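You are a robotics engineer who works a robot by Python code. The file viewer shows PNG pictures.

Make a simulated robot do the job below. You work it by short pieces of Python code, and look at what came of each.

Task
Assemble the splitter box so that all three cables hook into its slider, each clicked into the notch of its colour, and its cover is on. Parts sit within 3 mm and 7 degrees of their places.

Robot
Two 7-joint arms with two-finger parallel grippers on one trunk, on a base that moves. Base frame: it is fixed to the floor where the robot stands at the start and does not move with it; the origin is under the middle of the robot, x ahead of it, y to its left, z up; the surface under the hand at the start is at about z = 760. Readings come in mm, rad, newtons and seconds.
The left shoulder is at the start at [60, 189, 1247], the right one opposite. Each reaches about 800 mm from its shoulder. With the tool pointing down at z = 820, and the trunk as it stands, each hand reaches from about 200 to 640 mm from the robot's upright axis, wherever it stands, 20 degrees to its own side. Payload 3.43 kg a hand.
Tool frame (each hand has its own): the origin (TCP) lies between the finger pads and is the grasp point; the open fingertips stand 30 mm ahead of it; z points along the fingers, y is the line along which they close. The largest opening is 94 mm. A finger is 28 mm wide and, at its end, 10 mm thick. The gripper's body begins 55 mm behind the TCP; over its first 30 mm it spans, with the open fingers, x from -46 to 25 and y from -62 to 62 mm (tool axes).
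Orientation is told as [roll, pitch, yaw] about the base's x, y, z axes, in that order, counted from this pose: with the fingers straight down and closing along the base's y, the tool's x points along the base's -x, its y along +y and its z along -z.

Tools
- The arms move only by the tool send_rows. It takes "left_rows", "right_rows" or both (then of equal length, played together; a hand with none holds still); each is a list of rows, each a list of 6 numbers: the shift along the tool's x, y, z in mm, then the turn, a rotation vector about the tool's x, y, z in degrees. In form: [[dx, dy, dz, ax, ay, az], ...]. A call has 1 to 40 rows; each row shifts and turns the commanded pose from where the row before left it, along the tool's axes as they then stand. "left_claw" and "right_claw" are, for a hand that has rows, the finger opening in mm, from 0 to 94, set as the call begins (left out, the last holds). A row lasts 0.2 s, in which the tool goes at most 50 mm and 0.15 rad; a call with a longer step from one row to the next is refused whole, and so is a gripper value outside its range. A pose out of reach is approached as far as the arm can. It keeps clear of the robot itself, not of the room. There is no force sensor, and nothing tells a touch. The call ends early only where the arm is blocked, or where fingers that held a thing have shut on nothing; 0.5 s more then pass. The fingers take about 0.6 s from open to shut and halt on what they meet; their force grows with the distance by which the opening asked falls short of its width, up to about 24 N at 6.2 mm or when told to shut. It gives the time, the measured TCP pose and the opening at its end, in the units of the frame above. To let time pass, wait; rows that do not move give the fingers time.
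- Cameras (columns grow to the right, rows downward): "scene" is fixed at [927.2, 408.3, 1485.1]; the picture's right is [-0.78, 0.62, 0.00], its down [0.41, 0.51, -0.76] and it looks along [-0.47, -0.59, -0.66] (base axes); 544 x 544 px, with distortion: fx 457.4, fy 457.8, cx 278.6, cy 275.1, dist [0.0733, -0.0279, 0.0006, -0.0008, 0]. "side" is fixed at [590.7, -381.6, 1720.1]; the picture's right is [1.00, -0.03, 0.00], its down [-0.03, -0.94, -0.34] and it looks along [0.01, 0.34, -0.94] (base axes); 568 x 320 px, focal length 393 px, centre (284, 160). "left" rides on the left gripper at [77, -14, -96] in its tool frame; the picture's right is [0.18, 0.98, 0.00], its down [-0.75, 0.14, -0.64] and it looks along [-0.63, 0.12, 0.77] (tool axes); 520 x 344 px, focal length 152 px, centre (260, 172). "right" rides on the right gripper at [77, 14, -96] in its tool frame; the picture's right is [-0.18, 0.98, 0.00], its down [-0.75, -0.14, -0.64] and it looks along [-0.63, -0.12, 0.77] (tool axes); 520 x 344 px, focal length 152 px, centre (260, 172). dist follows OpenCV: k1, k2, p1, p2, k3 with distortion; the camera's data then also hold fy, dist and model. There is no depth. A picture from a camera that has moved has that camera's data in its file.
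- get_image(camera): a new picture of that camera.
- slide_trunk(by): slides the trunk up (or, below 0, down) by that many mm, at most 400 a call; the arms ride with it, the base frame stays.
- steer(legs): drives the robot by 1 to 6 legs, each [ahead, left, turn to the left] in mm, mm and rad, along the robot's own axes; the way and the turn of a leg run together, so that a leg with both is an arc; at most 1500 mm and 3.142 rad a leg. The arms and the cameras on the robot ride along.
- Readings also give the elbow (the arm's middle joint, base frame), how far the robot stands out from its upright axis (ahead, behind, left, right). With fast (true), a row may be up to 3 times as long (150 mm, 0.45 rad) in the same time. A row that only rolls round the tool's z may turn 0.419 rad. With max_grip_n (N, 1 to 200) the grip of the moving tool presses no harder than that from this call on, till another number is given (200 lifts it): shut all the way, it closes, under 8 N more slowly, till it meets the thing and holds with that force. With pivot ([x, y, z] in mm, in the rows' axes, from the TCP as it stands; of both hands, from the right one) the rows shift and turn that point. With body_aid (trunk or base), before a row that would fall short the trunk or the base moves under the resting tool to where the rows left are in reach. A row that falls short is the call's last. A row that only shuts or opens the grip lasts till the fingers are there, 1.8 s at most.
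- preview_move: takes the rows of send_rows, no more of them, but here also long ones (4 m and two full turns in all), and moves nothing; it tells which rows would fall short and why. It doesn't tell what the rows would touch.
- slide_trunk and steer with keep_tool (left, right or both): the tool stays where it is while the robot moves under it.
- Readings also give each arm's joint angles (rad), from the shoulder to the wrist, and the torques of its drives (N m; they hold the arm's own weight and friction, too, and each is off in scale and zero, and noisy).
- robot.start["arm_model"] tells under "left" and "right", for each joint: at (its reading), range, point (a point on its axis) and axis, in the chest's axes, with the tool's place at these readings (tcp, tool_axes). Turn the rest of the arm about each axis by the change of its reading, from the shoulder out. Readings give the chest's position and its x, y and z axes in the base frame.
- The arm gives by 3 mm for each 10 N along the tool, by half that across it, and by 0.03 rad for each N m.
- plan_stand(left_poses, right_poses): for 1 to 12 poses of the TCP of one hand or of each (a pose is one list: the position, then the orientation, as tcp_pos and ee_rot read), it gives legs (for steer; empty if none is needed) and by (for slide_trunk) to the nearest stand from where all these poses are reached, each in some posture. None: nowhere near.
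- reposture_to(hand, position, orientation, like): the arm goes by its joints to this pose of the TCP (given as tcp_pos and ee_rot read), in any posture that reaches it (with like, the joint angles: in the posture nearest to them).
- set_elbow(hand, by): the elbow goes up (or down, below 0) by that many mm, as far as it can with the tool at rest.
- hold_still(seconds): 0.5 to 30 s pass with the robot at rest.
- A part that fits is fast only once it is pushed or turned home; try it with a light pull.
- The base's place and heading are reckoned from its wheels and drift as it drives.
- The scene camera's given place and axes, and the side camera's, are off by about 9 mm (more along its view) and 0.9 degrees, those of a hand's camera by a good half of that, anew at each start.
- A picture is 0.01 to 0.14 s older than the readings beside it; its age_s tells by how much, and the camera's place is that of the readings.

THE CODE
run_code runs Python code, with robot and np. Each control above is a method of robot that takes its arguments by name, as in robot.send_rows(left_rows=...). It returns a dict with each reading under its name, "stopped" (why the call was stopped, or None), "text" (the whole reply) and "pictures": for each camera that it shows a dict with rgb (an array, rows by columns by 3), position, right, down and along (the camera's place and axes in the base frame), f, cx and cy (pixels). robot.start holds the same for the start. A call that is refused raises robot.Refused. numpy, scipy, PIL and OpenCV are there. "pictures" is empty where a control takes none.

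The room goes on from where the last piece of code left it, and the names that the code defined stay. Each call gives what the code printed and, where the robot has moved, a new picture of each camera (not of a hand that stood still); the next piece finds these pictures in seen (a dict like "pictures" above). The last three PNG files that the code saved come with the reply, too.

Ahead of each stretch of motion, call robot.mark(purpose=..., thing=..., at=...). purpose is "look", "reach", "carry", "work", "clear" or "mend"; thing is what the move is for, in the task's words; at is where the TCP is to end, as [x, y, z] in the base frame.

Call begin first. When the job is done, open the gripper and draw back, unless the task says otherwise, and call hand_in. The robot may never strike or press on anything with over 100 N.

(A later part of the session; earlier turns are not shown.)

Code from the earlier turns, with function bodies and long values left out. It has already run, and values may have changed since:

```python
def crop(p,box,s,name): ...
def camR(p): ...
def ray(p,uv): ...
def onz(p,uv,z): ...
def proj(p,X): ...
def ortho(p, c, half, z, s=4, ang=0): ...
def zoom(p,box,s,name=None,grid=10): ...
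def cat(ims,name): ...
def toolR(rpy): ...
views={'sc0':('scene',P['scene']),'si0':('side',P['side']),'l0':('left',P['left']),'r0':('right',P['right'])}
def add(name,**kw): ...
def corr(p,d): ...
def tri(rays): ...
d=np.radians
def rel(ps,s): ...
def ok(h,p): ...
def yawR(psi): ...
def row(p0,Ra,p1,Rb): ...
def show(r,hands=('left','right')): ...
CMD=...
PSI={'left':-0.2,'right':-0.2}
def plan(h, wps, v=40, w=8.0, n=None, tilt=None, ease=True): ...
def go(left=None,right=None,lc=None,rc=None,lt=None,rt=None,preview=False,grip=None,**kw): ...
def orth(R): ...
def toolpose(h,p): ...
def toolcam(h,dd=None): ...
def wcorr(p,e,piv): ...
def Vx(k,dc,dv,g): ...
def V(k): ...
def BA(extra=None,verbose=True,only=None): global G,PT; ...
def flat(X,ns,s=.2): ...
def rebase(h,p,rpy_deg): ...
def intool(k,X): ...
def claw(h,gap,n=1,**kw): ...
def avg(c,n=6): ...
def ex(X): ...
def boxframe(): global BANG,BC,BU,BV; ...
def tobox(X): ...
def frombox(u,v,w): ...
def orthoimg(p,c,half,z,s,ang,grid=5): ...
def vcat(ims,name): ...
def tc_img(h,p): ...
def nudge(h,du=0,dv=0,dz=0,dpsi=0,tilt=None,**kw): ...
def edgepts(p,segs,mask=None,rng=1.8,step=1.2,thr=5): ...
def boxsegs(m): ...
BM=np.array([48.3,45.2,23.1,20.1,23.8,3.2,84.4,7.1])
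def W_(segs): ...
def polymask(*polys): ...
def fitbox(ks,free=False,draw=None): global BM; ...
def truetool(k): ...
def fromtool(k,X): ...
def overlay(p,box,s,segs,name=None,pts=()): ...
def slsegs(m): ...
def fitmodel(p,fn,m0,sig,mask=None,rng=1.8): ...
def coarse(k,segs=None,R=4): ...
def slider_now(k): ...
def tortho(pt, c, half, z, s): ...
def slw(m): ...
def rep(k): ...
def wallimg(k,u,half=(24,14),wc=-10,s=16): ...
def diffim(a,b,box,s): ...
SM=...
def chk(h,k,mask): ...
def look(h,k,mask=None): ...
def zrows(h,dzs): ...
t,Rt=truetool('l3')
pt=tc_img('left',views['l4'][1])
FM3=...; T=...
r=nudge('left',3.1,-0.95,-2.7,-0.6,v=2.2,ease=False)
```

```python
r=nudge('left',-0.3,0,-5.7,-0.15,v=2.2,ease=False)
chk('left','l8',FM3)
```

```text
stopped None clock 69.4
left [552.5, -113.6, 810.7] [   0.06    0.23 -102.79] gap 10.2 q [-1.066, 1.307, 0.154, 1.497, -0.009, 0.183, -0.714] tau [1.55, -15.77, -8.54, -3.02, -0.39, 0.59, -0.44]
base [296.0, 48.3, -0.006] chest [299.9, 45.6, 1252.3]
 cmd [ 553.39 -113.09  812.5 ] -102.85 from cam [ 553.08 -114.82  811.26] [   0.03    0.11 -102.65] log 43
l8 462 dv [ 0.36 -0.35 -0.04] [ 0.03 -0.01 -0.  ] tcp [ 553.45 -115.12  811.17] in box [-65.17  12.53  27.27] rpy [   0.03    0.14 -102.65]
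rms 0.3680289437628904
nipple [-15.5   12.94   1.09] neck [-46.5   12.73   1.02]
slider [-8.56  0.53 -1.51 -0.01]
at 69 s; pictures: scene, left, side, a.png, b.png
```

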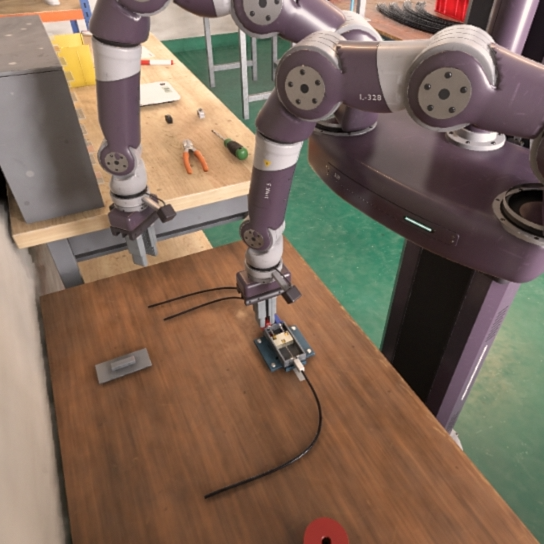

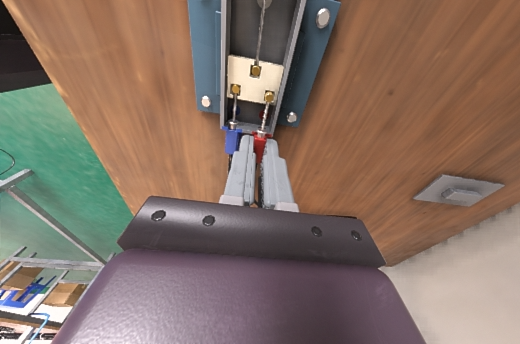

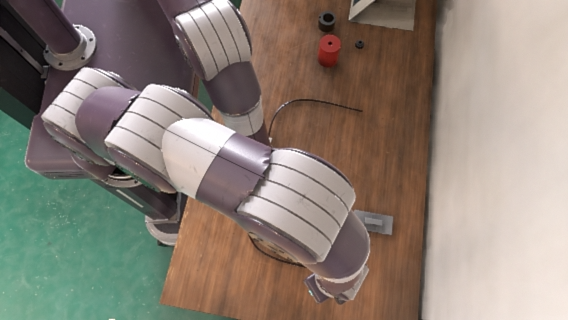

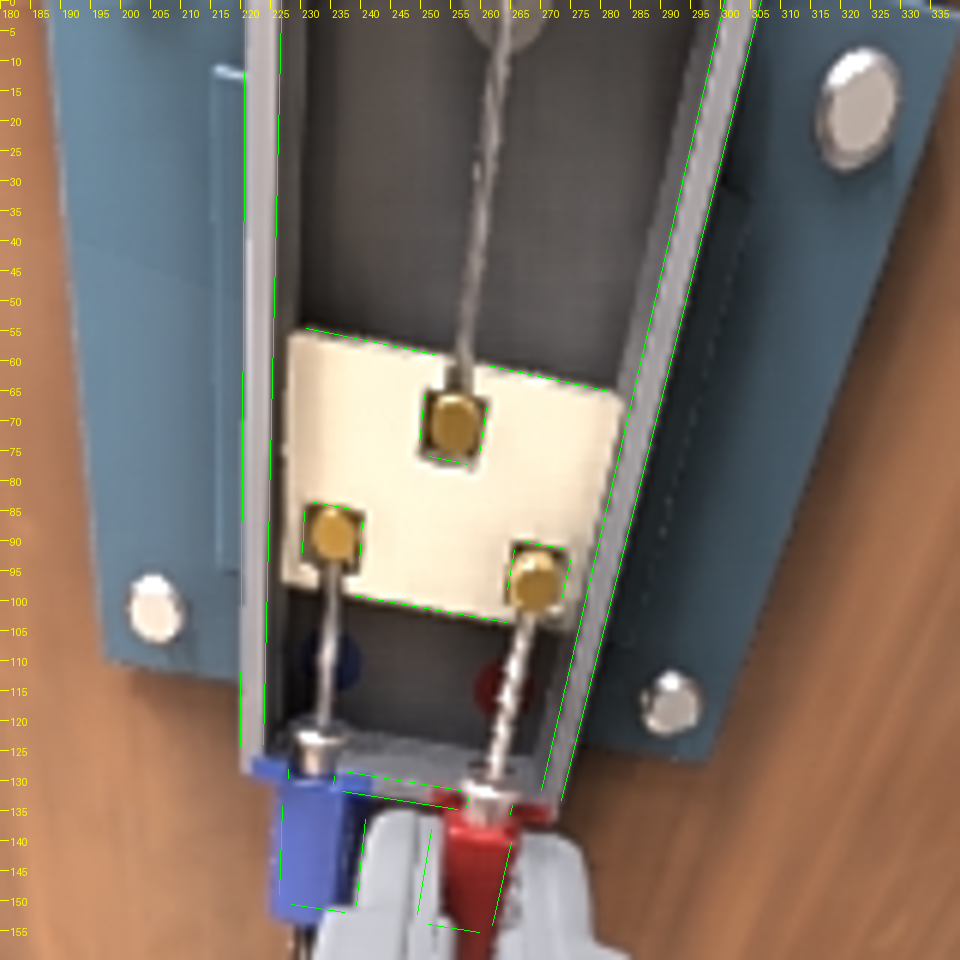

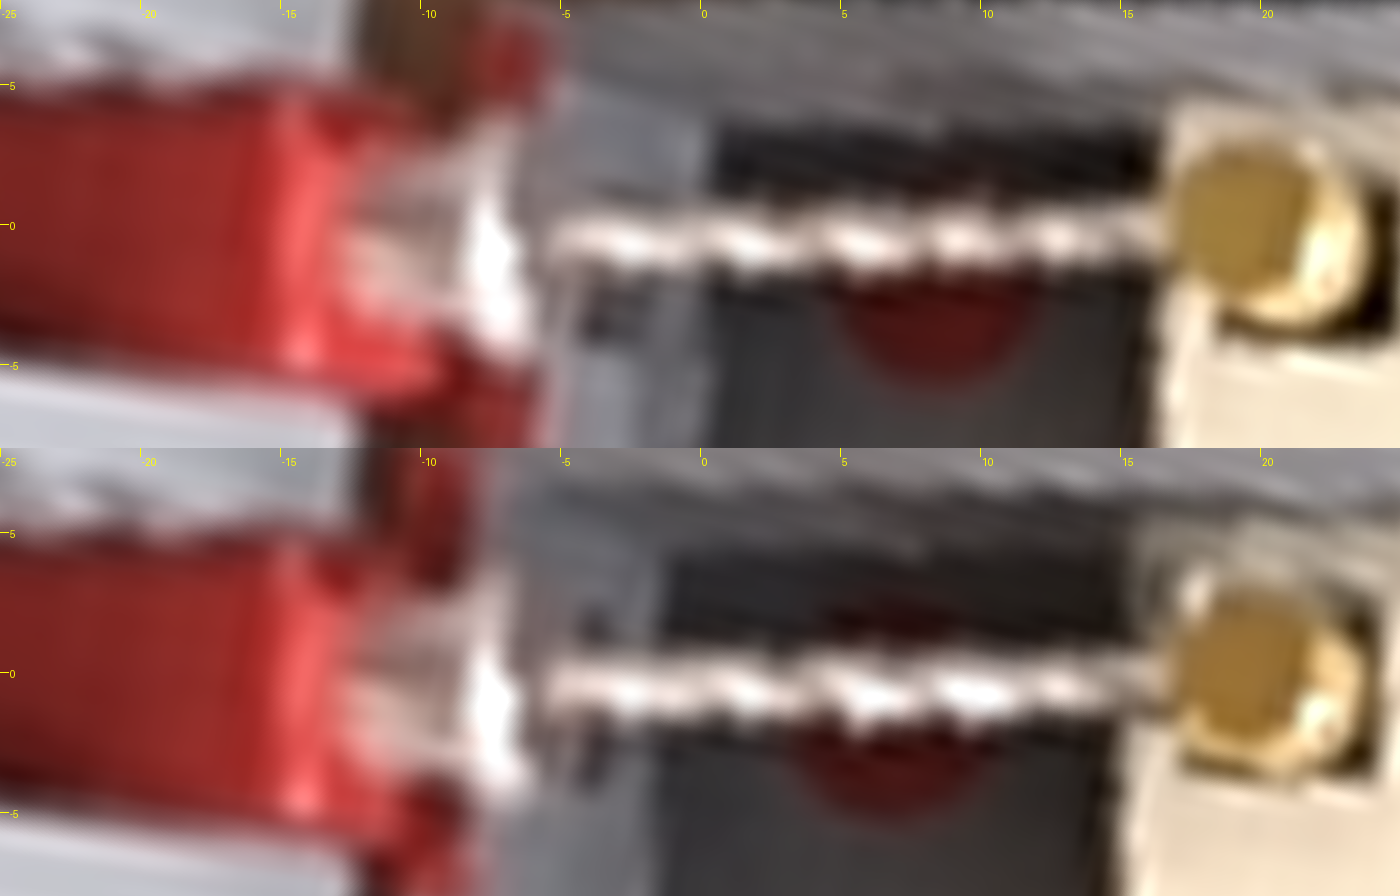

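```python
robot.mark(purpose='work',thing='red cable',at=[553.6,-115.3,801.5])
c=CMD['left'][0]+0.3*BV-0.15*BU
r=go(left=[(*(c+[0,0,-0.8]),PSI['left']-.35),(*(c+[0,0,-8.2]),PSI['left']-.35)],v=2,ease=False)
chk('left','l9',FM3)
```

```text
stopped None clock 70.7
left [553.6, -113.6, 803.7] [  -0.06    0.11 -103.25] gap 10.2 q [-1.066, 1.332, 0.152, 1.473, -0.005, 0.183, -0.728] tau [1.33, -15.95, -9.45, -3.89, -0.31, 0.24, -0.4]
base [295.9, 48.3, -0.006] chest [299.9, 45.8, 1252.3]
 cmd [ 553.65 -113.3   804.3 ] -103.19999999999999 from cam [ 552.89 -112.89  804.01] [  -0.19    0.18 -103.29] log 44
l9 471 dv [ 0.6  -1.84 -0.15] [-0.12  0.    0.06] tcp [ 553.57 -114.94  804.02] in box [-64.97  12.61  20.12] rpy [  -0.16    0.06 -103.23]
rms 0.37023002889429724
nipple [-15.34  13.44  -6.12] neck [-46.34  12.91  -6.16]
slider [-8.08  0.54 -1.76 -0.01]
at 71 s; pictures: scene, left, side, a.png, b.png
```

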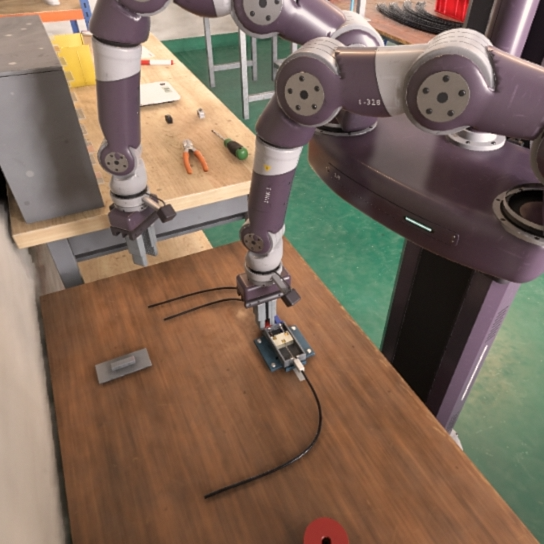

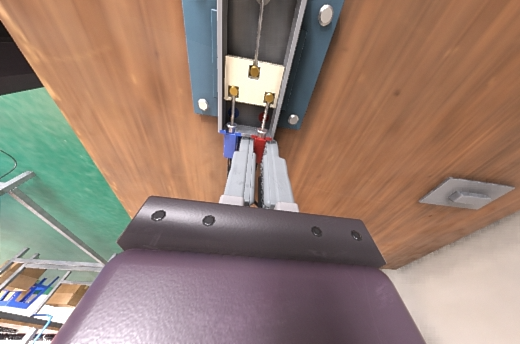

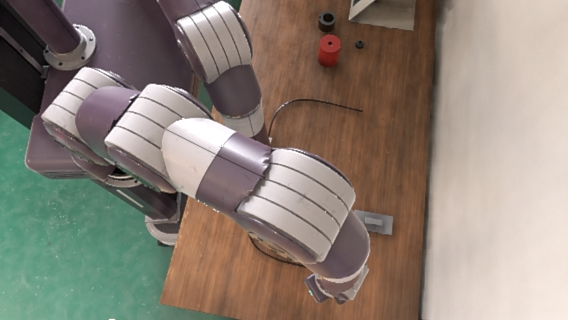

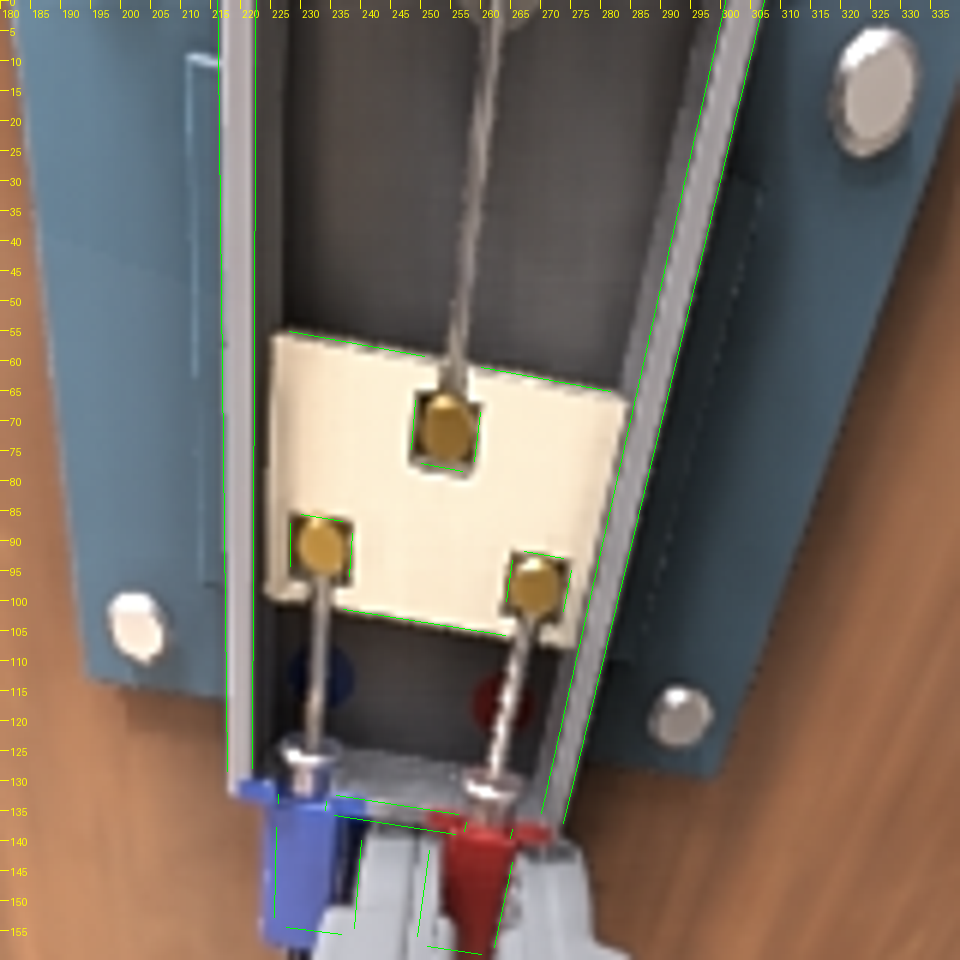

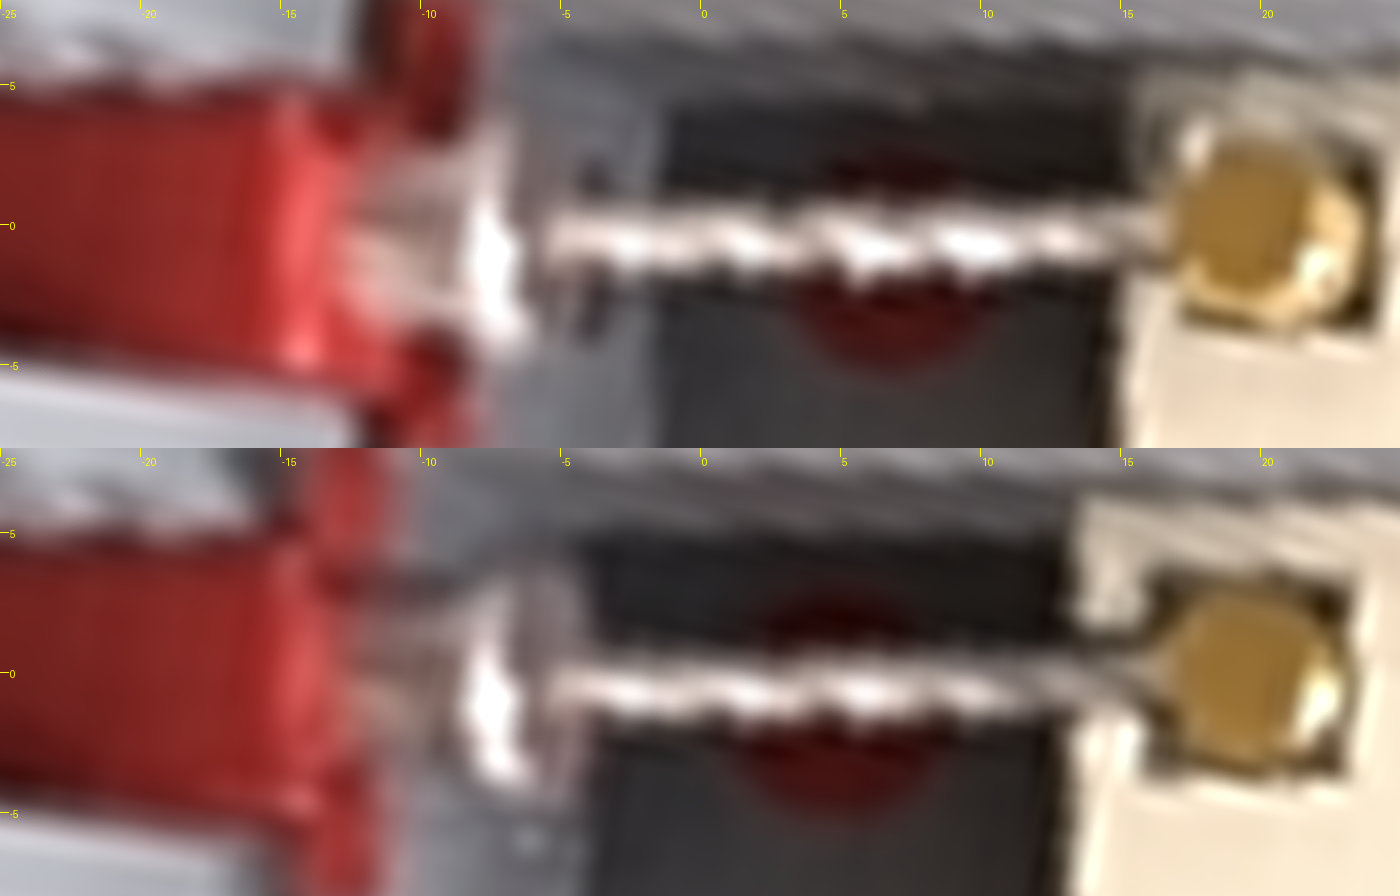

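```python
r=zrows('left',[-2,-2,-2])
chk('left','l10',FM3)
```

```text
stopped None clock 71.6
left [552.5, -113.7, 802.5] [  -0.06    0.23 -103.13] gap 10.2 q [-1.066, 1.344, 0.15, 1.459, -0.017, 0.19, -0.714] tau [0.22, -12.18, -6.66, -3.57, -0.31, 0.19, -0.49]
base [296.0, 48.3, -0.006] chest [300.1, 48.0, 1251.7]
cmd [ 553.65 -113.3   798.3 ]
l10 474 dv [ 1.22 -0.91  0.13] [-0.12  0.02 -0.08] tcp [ 553.71 -115.37  801.81] in box [-65.36  12.85  17.9 ] rpy [   0.03    0.25 -103.27]
rms 0.35585124663375894
nipple [-15.66  13.8   -8.18] neck [-46.65  13.25  -8.32]
slider [-8.2   0.55 -1.58 -0.01]
at 72 s; pictures: scene, side, a.png, b.png
```

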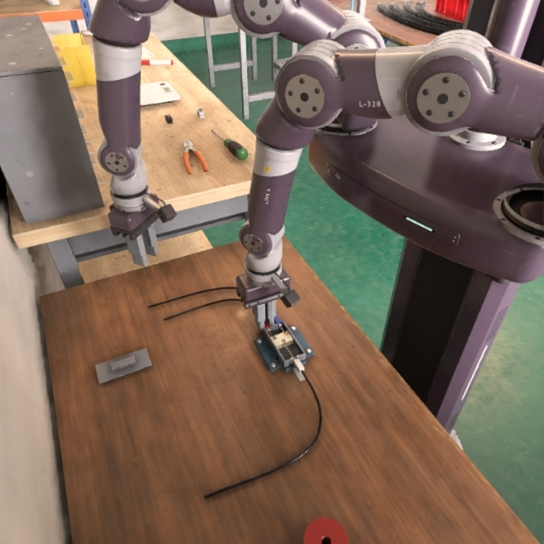

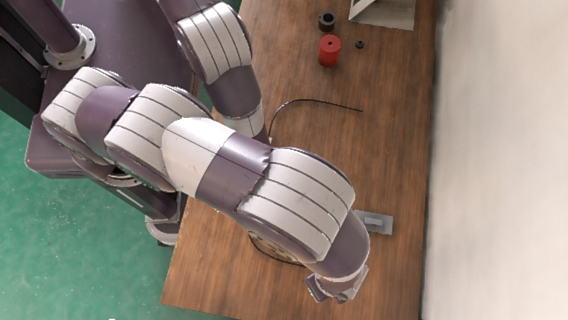

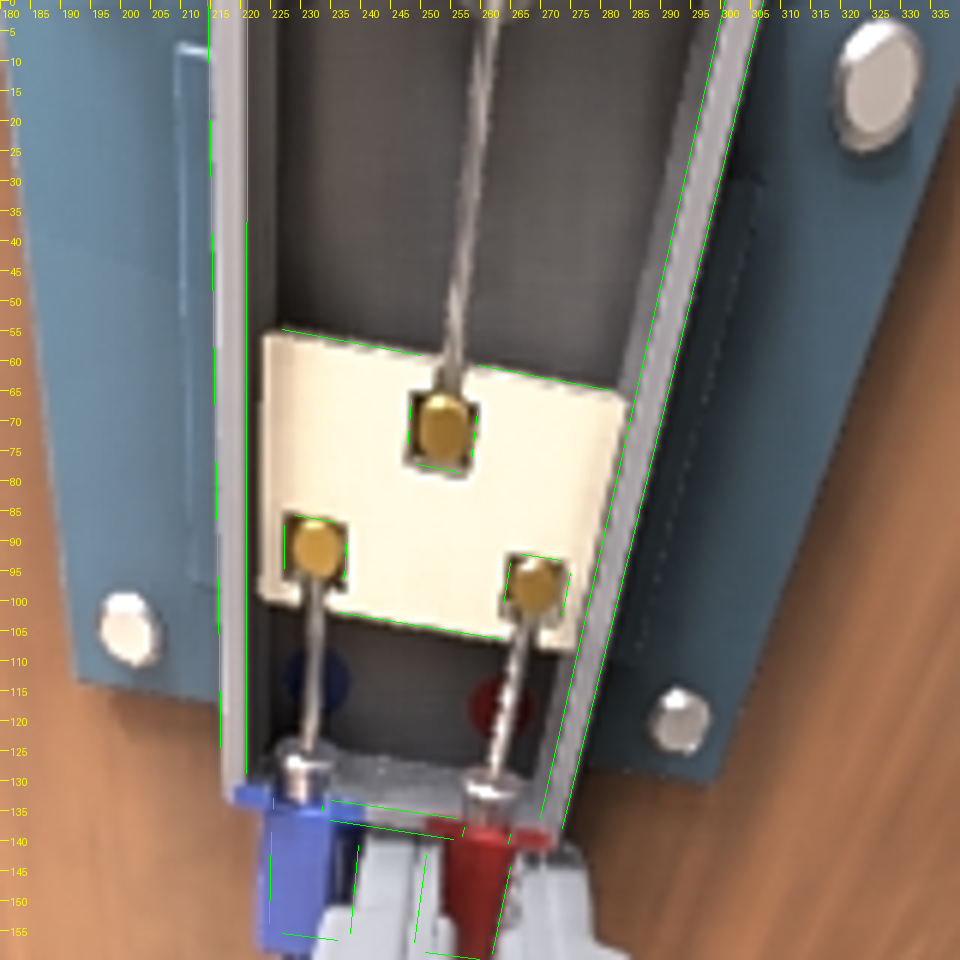

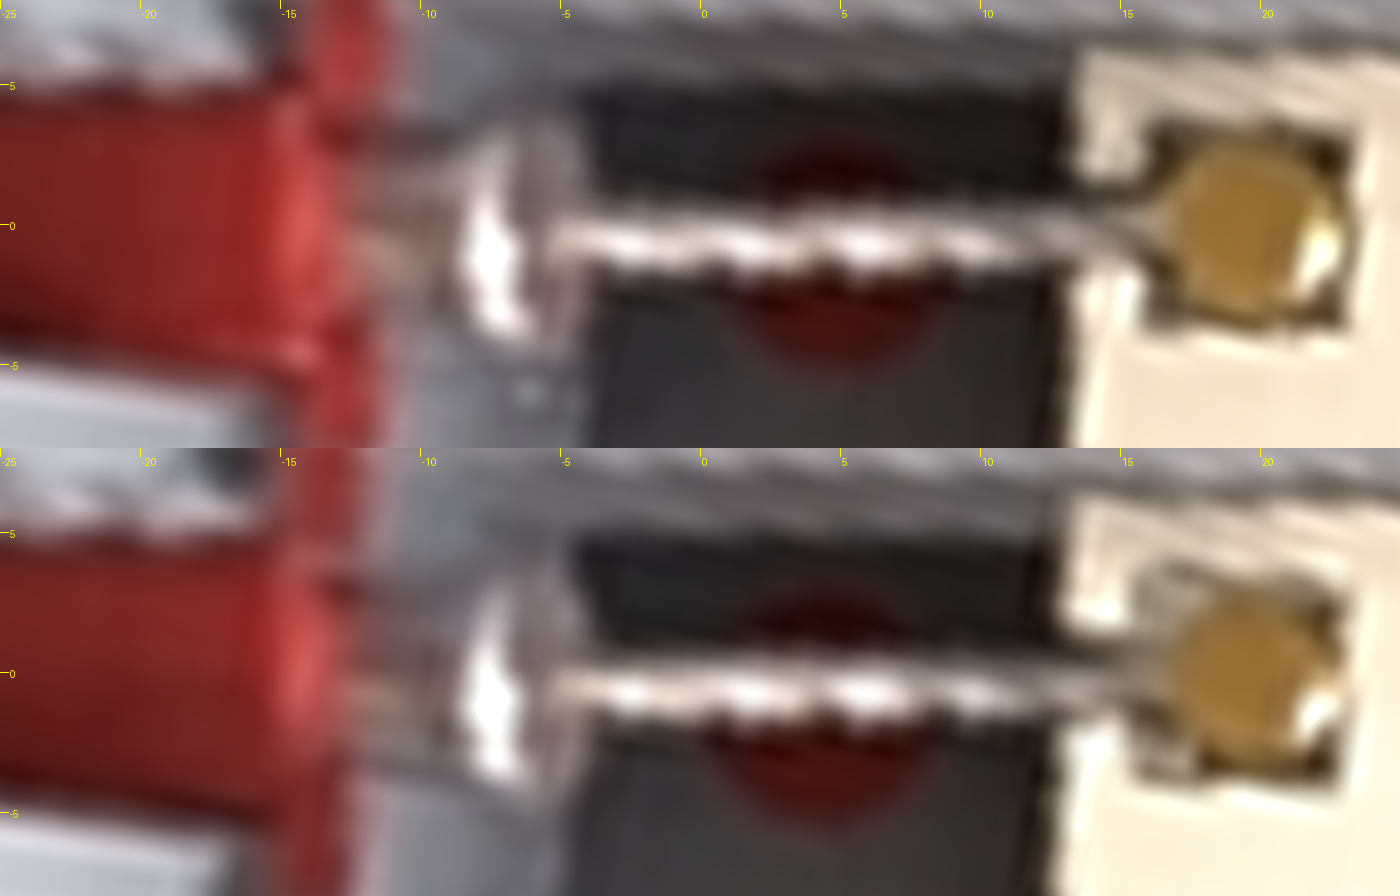

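```python
r=zrows('left',[-1.4,0,0,3,3,1.8])
chk('left','l11',FM3)
diffim(views['l10'][1],views['l11'][1],(160,0,360,160),6).save('c.png')
```

```text
stopped None clock 73.3
left [552.5, -114.2, 801.8] [   0.11    0.   -103.42] gap 10.2 q [-1.066, 1.333, 0.157, 1.473, -0.007, 0.175, -0.726] tau [0.34, -16.73, -8.93, -2.61, -0.2, 0.82, -0.33]
base [296.0, 48.2, -0.006] chest [300.9, 46.4, 1252.9]
cmd [ 553.65 -113.3   804.7 ]
l11 470 dv [ 0.61 -1.2   0.84] [-0.   -0.01  0.17] tcp [ 553.71 -115.08  802.13] in box [-65.08  12.79  18.23] rpy [   0.23   -0.02 -103.21]
rms 0.3531923633062191
nipple [-15.5   13.77  -8.09] neck [-46.5   13.26  -8.08]
slider [-7.93  0.53 -1.39 -0.01]
at 73 s; pictures: scene, side, a.png, b.png, c.png
```

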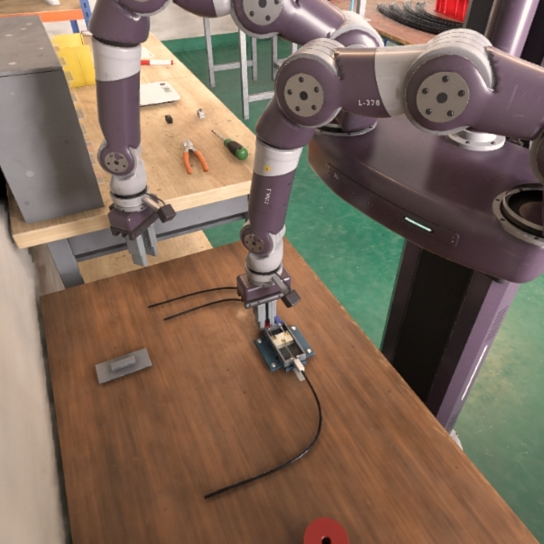

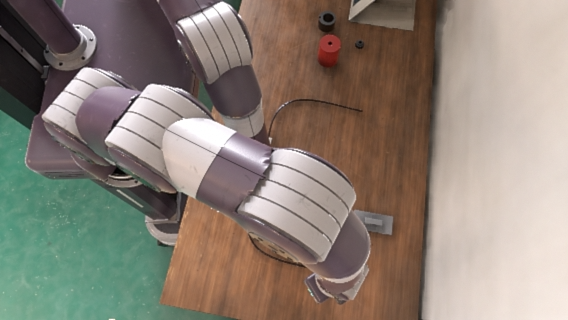

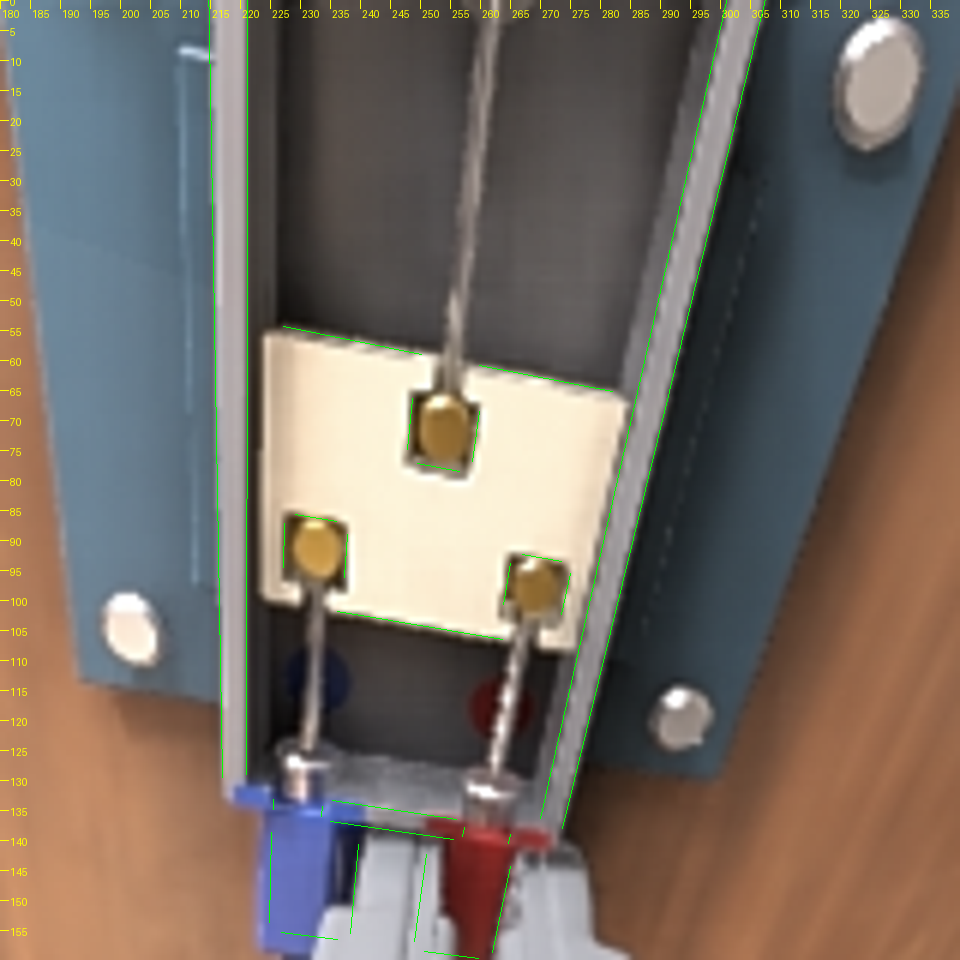

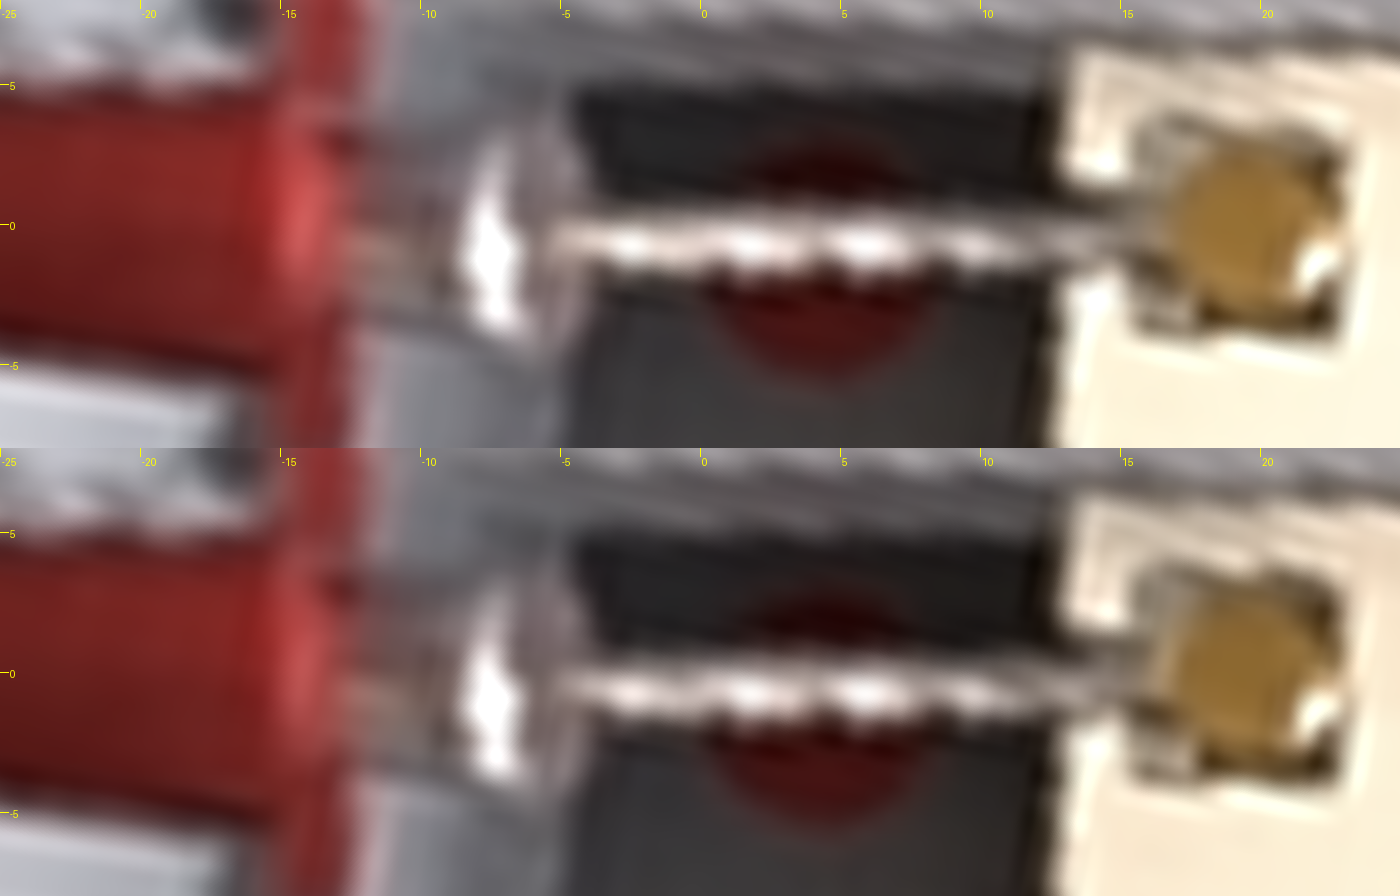

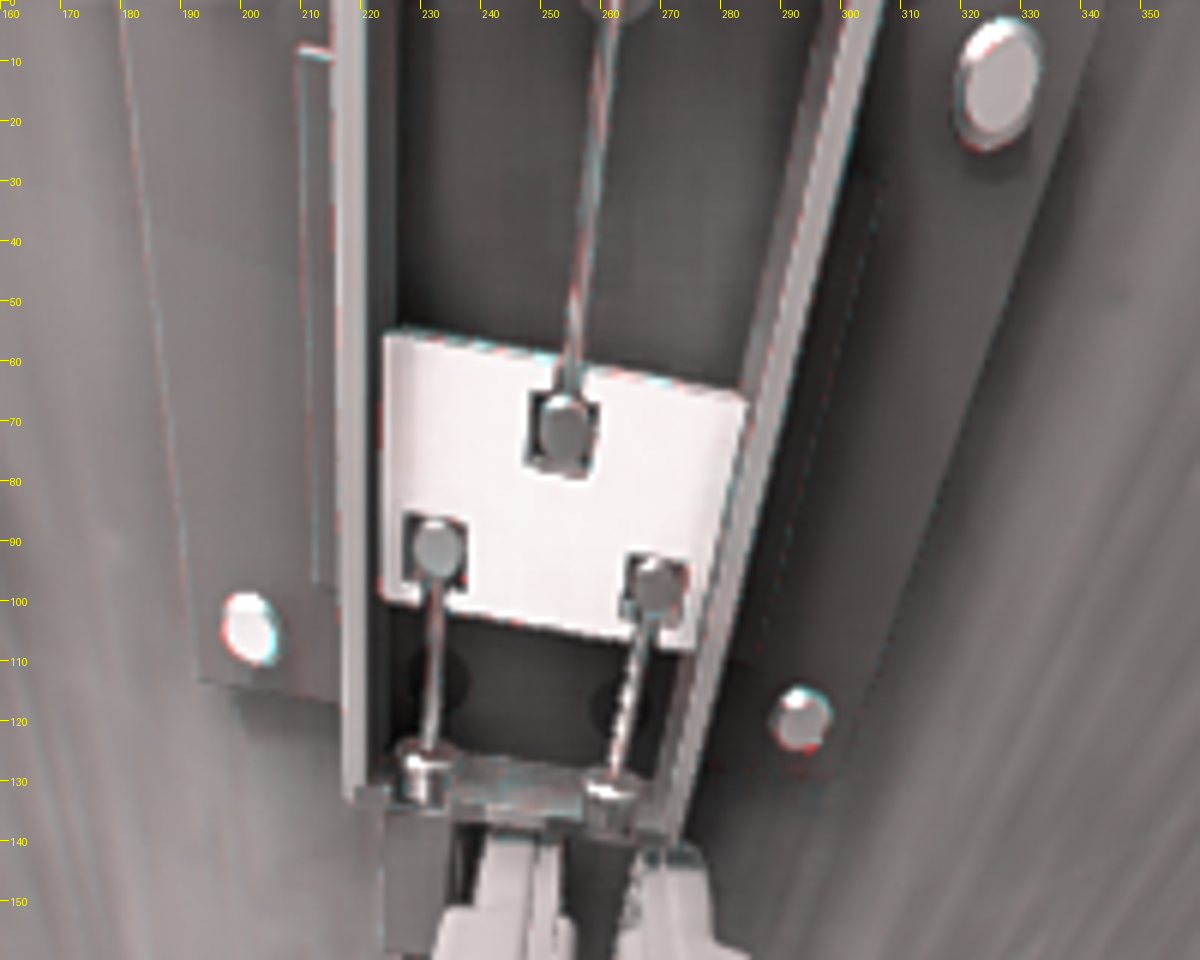

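```python
r=zrows('left',[1.6])
chk('left','l12',FM3)
diffim(views['l10'][1],views['l12'][1],(160,0,360,160),6).save('c.png')
zoom(views['l12'][1],(410,170,520,218),14,'b.png',5)
```

```text
stopped None clock 73.7
left [552.8, -113.3, 804.1] [   0.17   -0.11 -103.42] gap 10.2 q [-1.066, 1.328, 0.159, 1.478, -0.003, 0.171, -0.731] tau [0.23, -16.61, -8.77, -3.07, -0.27, 0.77, -0.44]
base [296.0, 48.3, -0.006] chest [300.9, 46.4, 1252.9]
cmd [ 553.65 -113.3   806.3 ]
l12 475 dv [ 0.23 -2.28 -1.58] [-0.    0.    0.42] tcp [ 553.69 -115.27  802.19] in box [-65.27  12.8   18.29] rpy [   0.2    -0.02 -103.14]
rms 0.3769923630418408
nipple [-15.69  13.71  -8.03] neck [-46.68  13.24  -8.02]
slider [-8.16  0.57 -1.48 -0.01]
at 74 s; pictures: scene, side, a.png, c.png, b.png
```

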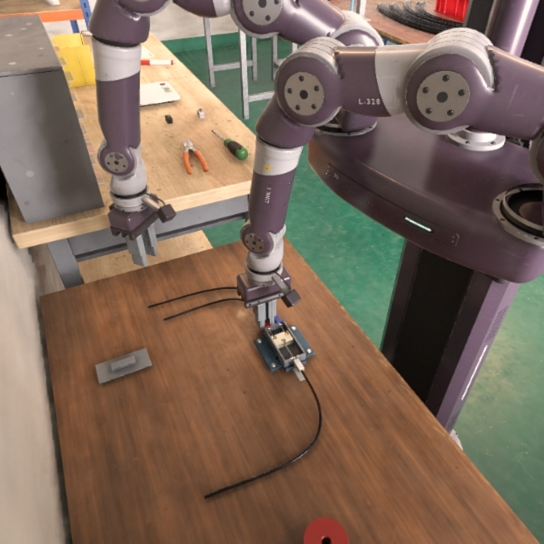

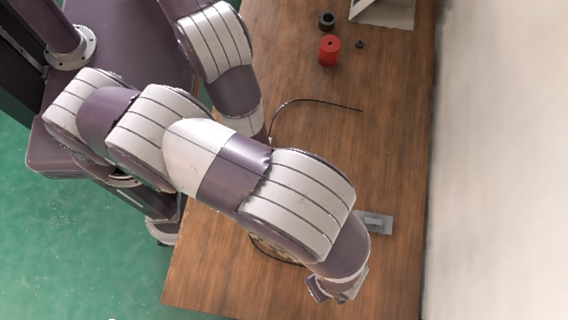

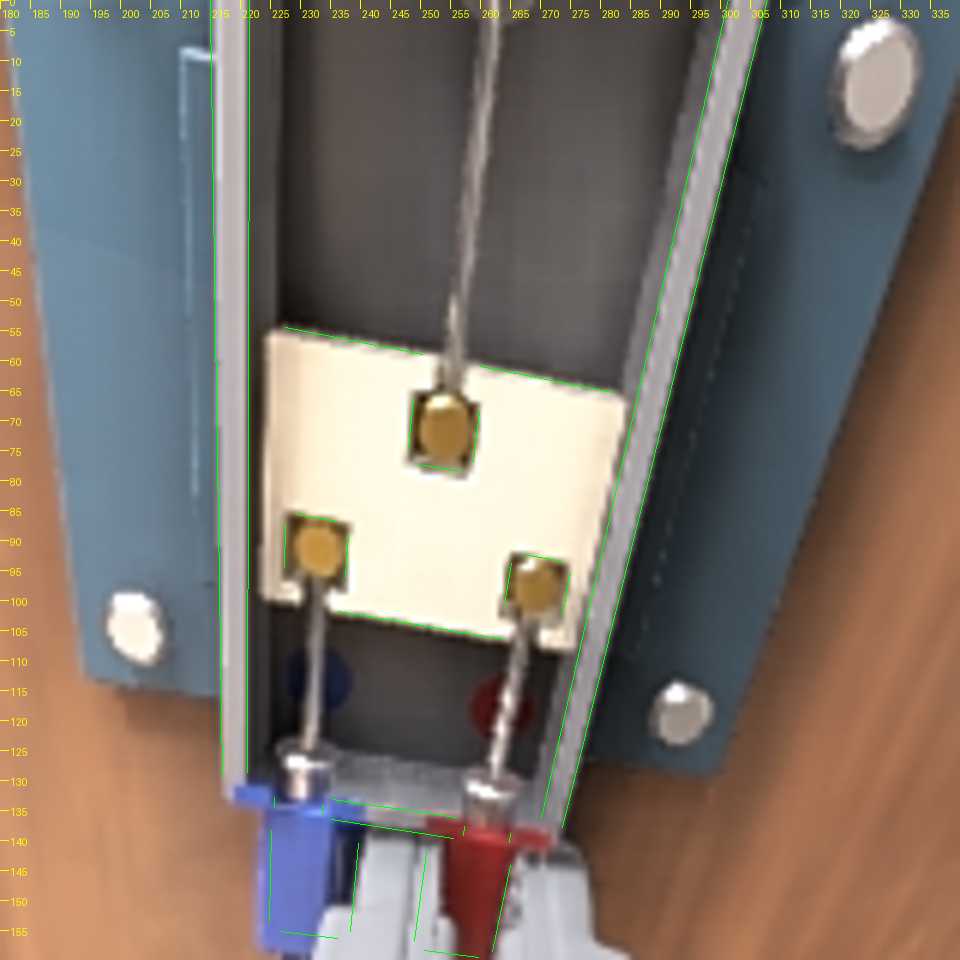

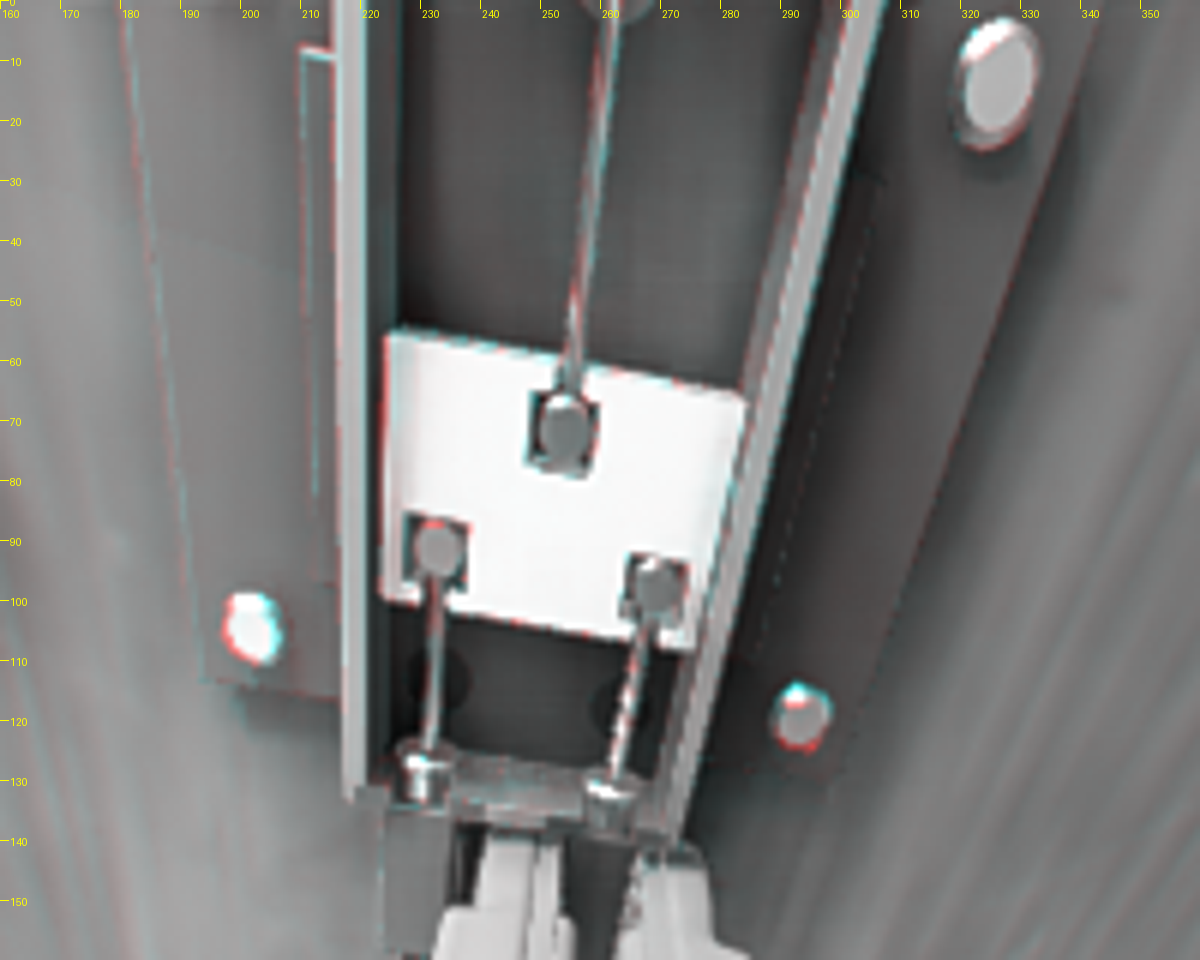

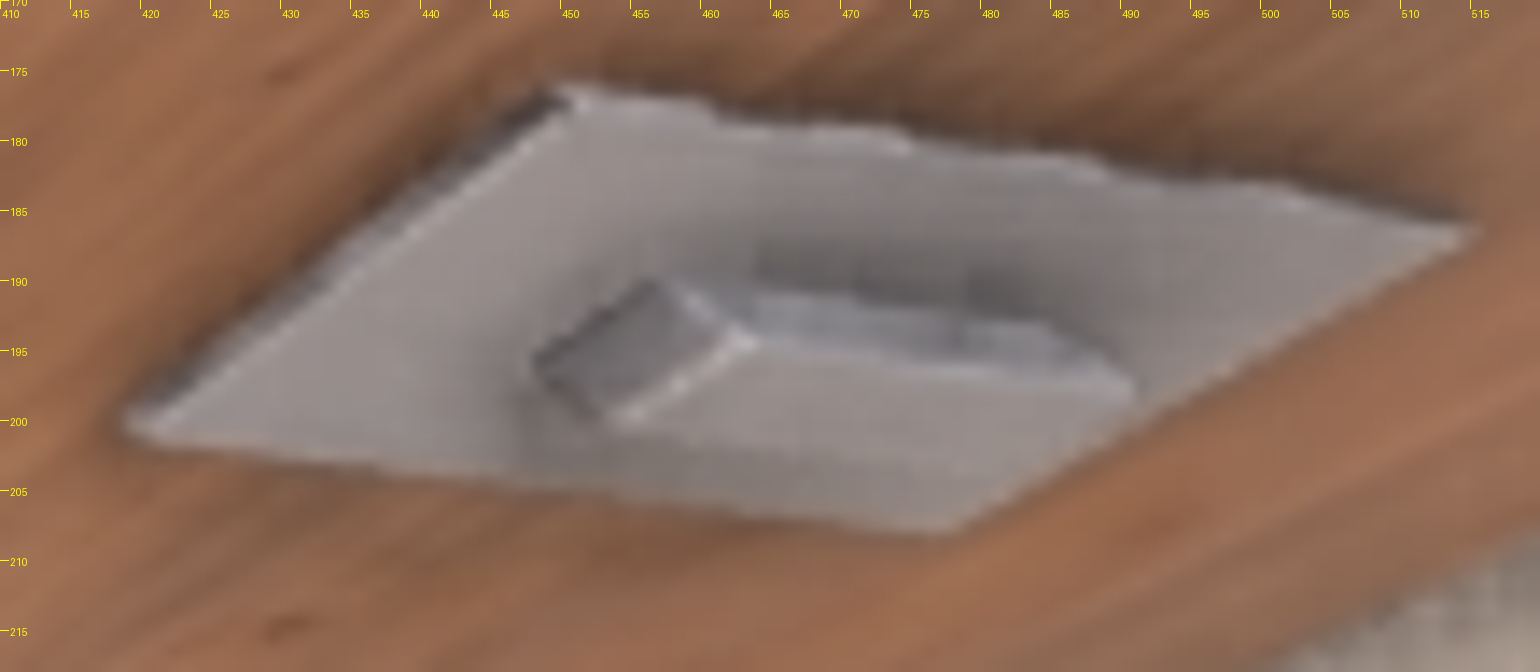

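```python
h1=tri([ray(V('r36'),(418,10.5)),ray(V('sc0'),(133.5,355.7)),ray(V('l1'),(86.8,45.6)),ray(V('l12'),(453.6,200.4))])
h3=tri([ray(V('r36'),(453,26)),ray(V('sc0'),(111.3,368.0)),ray(V('l1'),(101,76.3))]); print(h1,h3,(h1+h3)/2)
CC=np.mean([PT[k] for k in('c1','c2','c3','c4')],0); e=PT['c3']+PT['c4']-PT['c1']-PT['c2']; CA=np.degrees(np.arctan2(e[1],e[0])); print(CC,CA)
r=zrows('left',[-1.8,-1.8])
robot.mark(purpose='clear',thing='red cable',at=[553.6,-115,845])
r=claw('left',16); views['l13']=('left',avg('left'))
if r['left_finger_gap']>13.5:
    rebase('left',[553.4,-114.8,802.0],[0.05,0.1,-103.25]); rebase('right',[689.5,-340.1,900.3],[0.25,0.12,-60.0])
    robot.mark(purpose='reach',thing='cover',at=[float(CC[0]),float(CC[1]),795.5])
    r=go(left=[(553.4,-114.8,850,-103.25),(585,230,890,-150)],right=[(805,-220,855,-20),(CC[0],CC[1],822,CA)],lt=[0,0,0],rt=[0,0,0])
    views['r37']=('right',avg('right')); views['l14']=('left',avg('left'))
    orthoimg(V('r37'),CC,(58,32),CC[2],12,d(CA)).save('a.png')
    zoom(views['l14'][1],(280,130,420,230),8,'b.png')
```

```text
[ 801.3  -203.06  773.48] [ 845.16 -200.39  774.87] [ 823.23 -201.72  774.18]
[ 823.1  -202.75  764.26] -12.422917121258559
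stopped None clock 74.6
left [552.4, -113.7, 802.1] [   0.      0.17 -103.3 ] gap 10.2 q [-1.066, 1.337, 0.155, 1.468, -0.007, 0.182, -0.726] tau [0.16, -14.96, -8.25, -3.15, -0.3, 0.74, -0.39]
base [295.9, 48.3, -0.006] chest [300.6, 46.3, 1253.0]
cmd [ 553.65 -113.3   802.7 ]
stopped None clock 75.9
left [552.8, -114.7, 801.7] [  -0.11    0.17 -103.3 ] gap 15.9 q [-1.065, 1.34, 0.154, 1.463, -0.003, 0.185, -0.731] tau [1.15, -15.94, -9.59, -4.12, -0.25, 0.35, -0.45]
base [295.9, 48.3, -0.006] chest [300.9, 45.7, 1252.6]
 cmd [ 553.65 -113.3   802.7 ] -103.19999999999999 from cam [ 553.83 -114.02  802.01] [  -0.08    0.13 -103.3 ] log 49
stopped None clock 78.9
left [583.3, 231.4, 887.4] [   0.46   -0.23 -149.83] gap 15.9 q [-0.019, 0.824, 0.534, 2.124, -0.023, -0.344, -2.573] tau [0.72, -11.62, -6.44, -2.14, -0.32, 0.3, -0.43]
right [822.7, -201.1, 819.8] [  0.4    0.17 -12.72] gap 26.1 q [0.129, 1.428, 0.047, 1.22, 0.014, 0.447, 0.075] tau [0.07, -15.87, -7.96, -2.95, 0.04, -0.09, -0.09]
base [295.9, 48.3, -0.006] chest [301.0, 48.5, 1252.7]
 cmd [585. 230. 890.] -150.0 from cam [583.79 231.76 888.68] [   0.33   -0.14 -149.99] log 50
 cmd [ 823.1  -202.75  822.  ] -12.422917121258559 from cam [ 822.66 -201.78  821.62] [  0.33   0.15 -12.61] log 50
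at 79 s; pictures: scene, right, left, side, a.png, b.png
```

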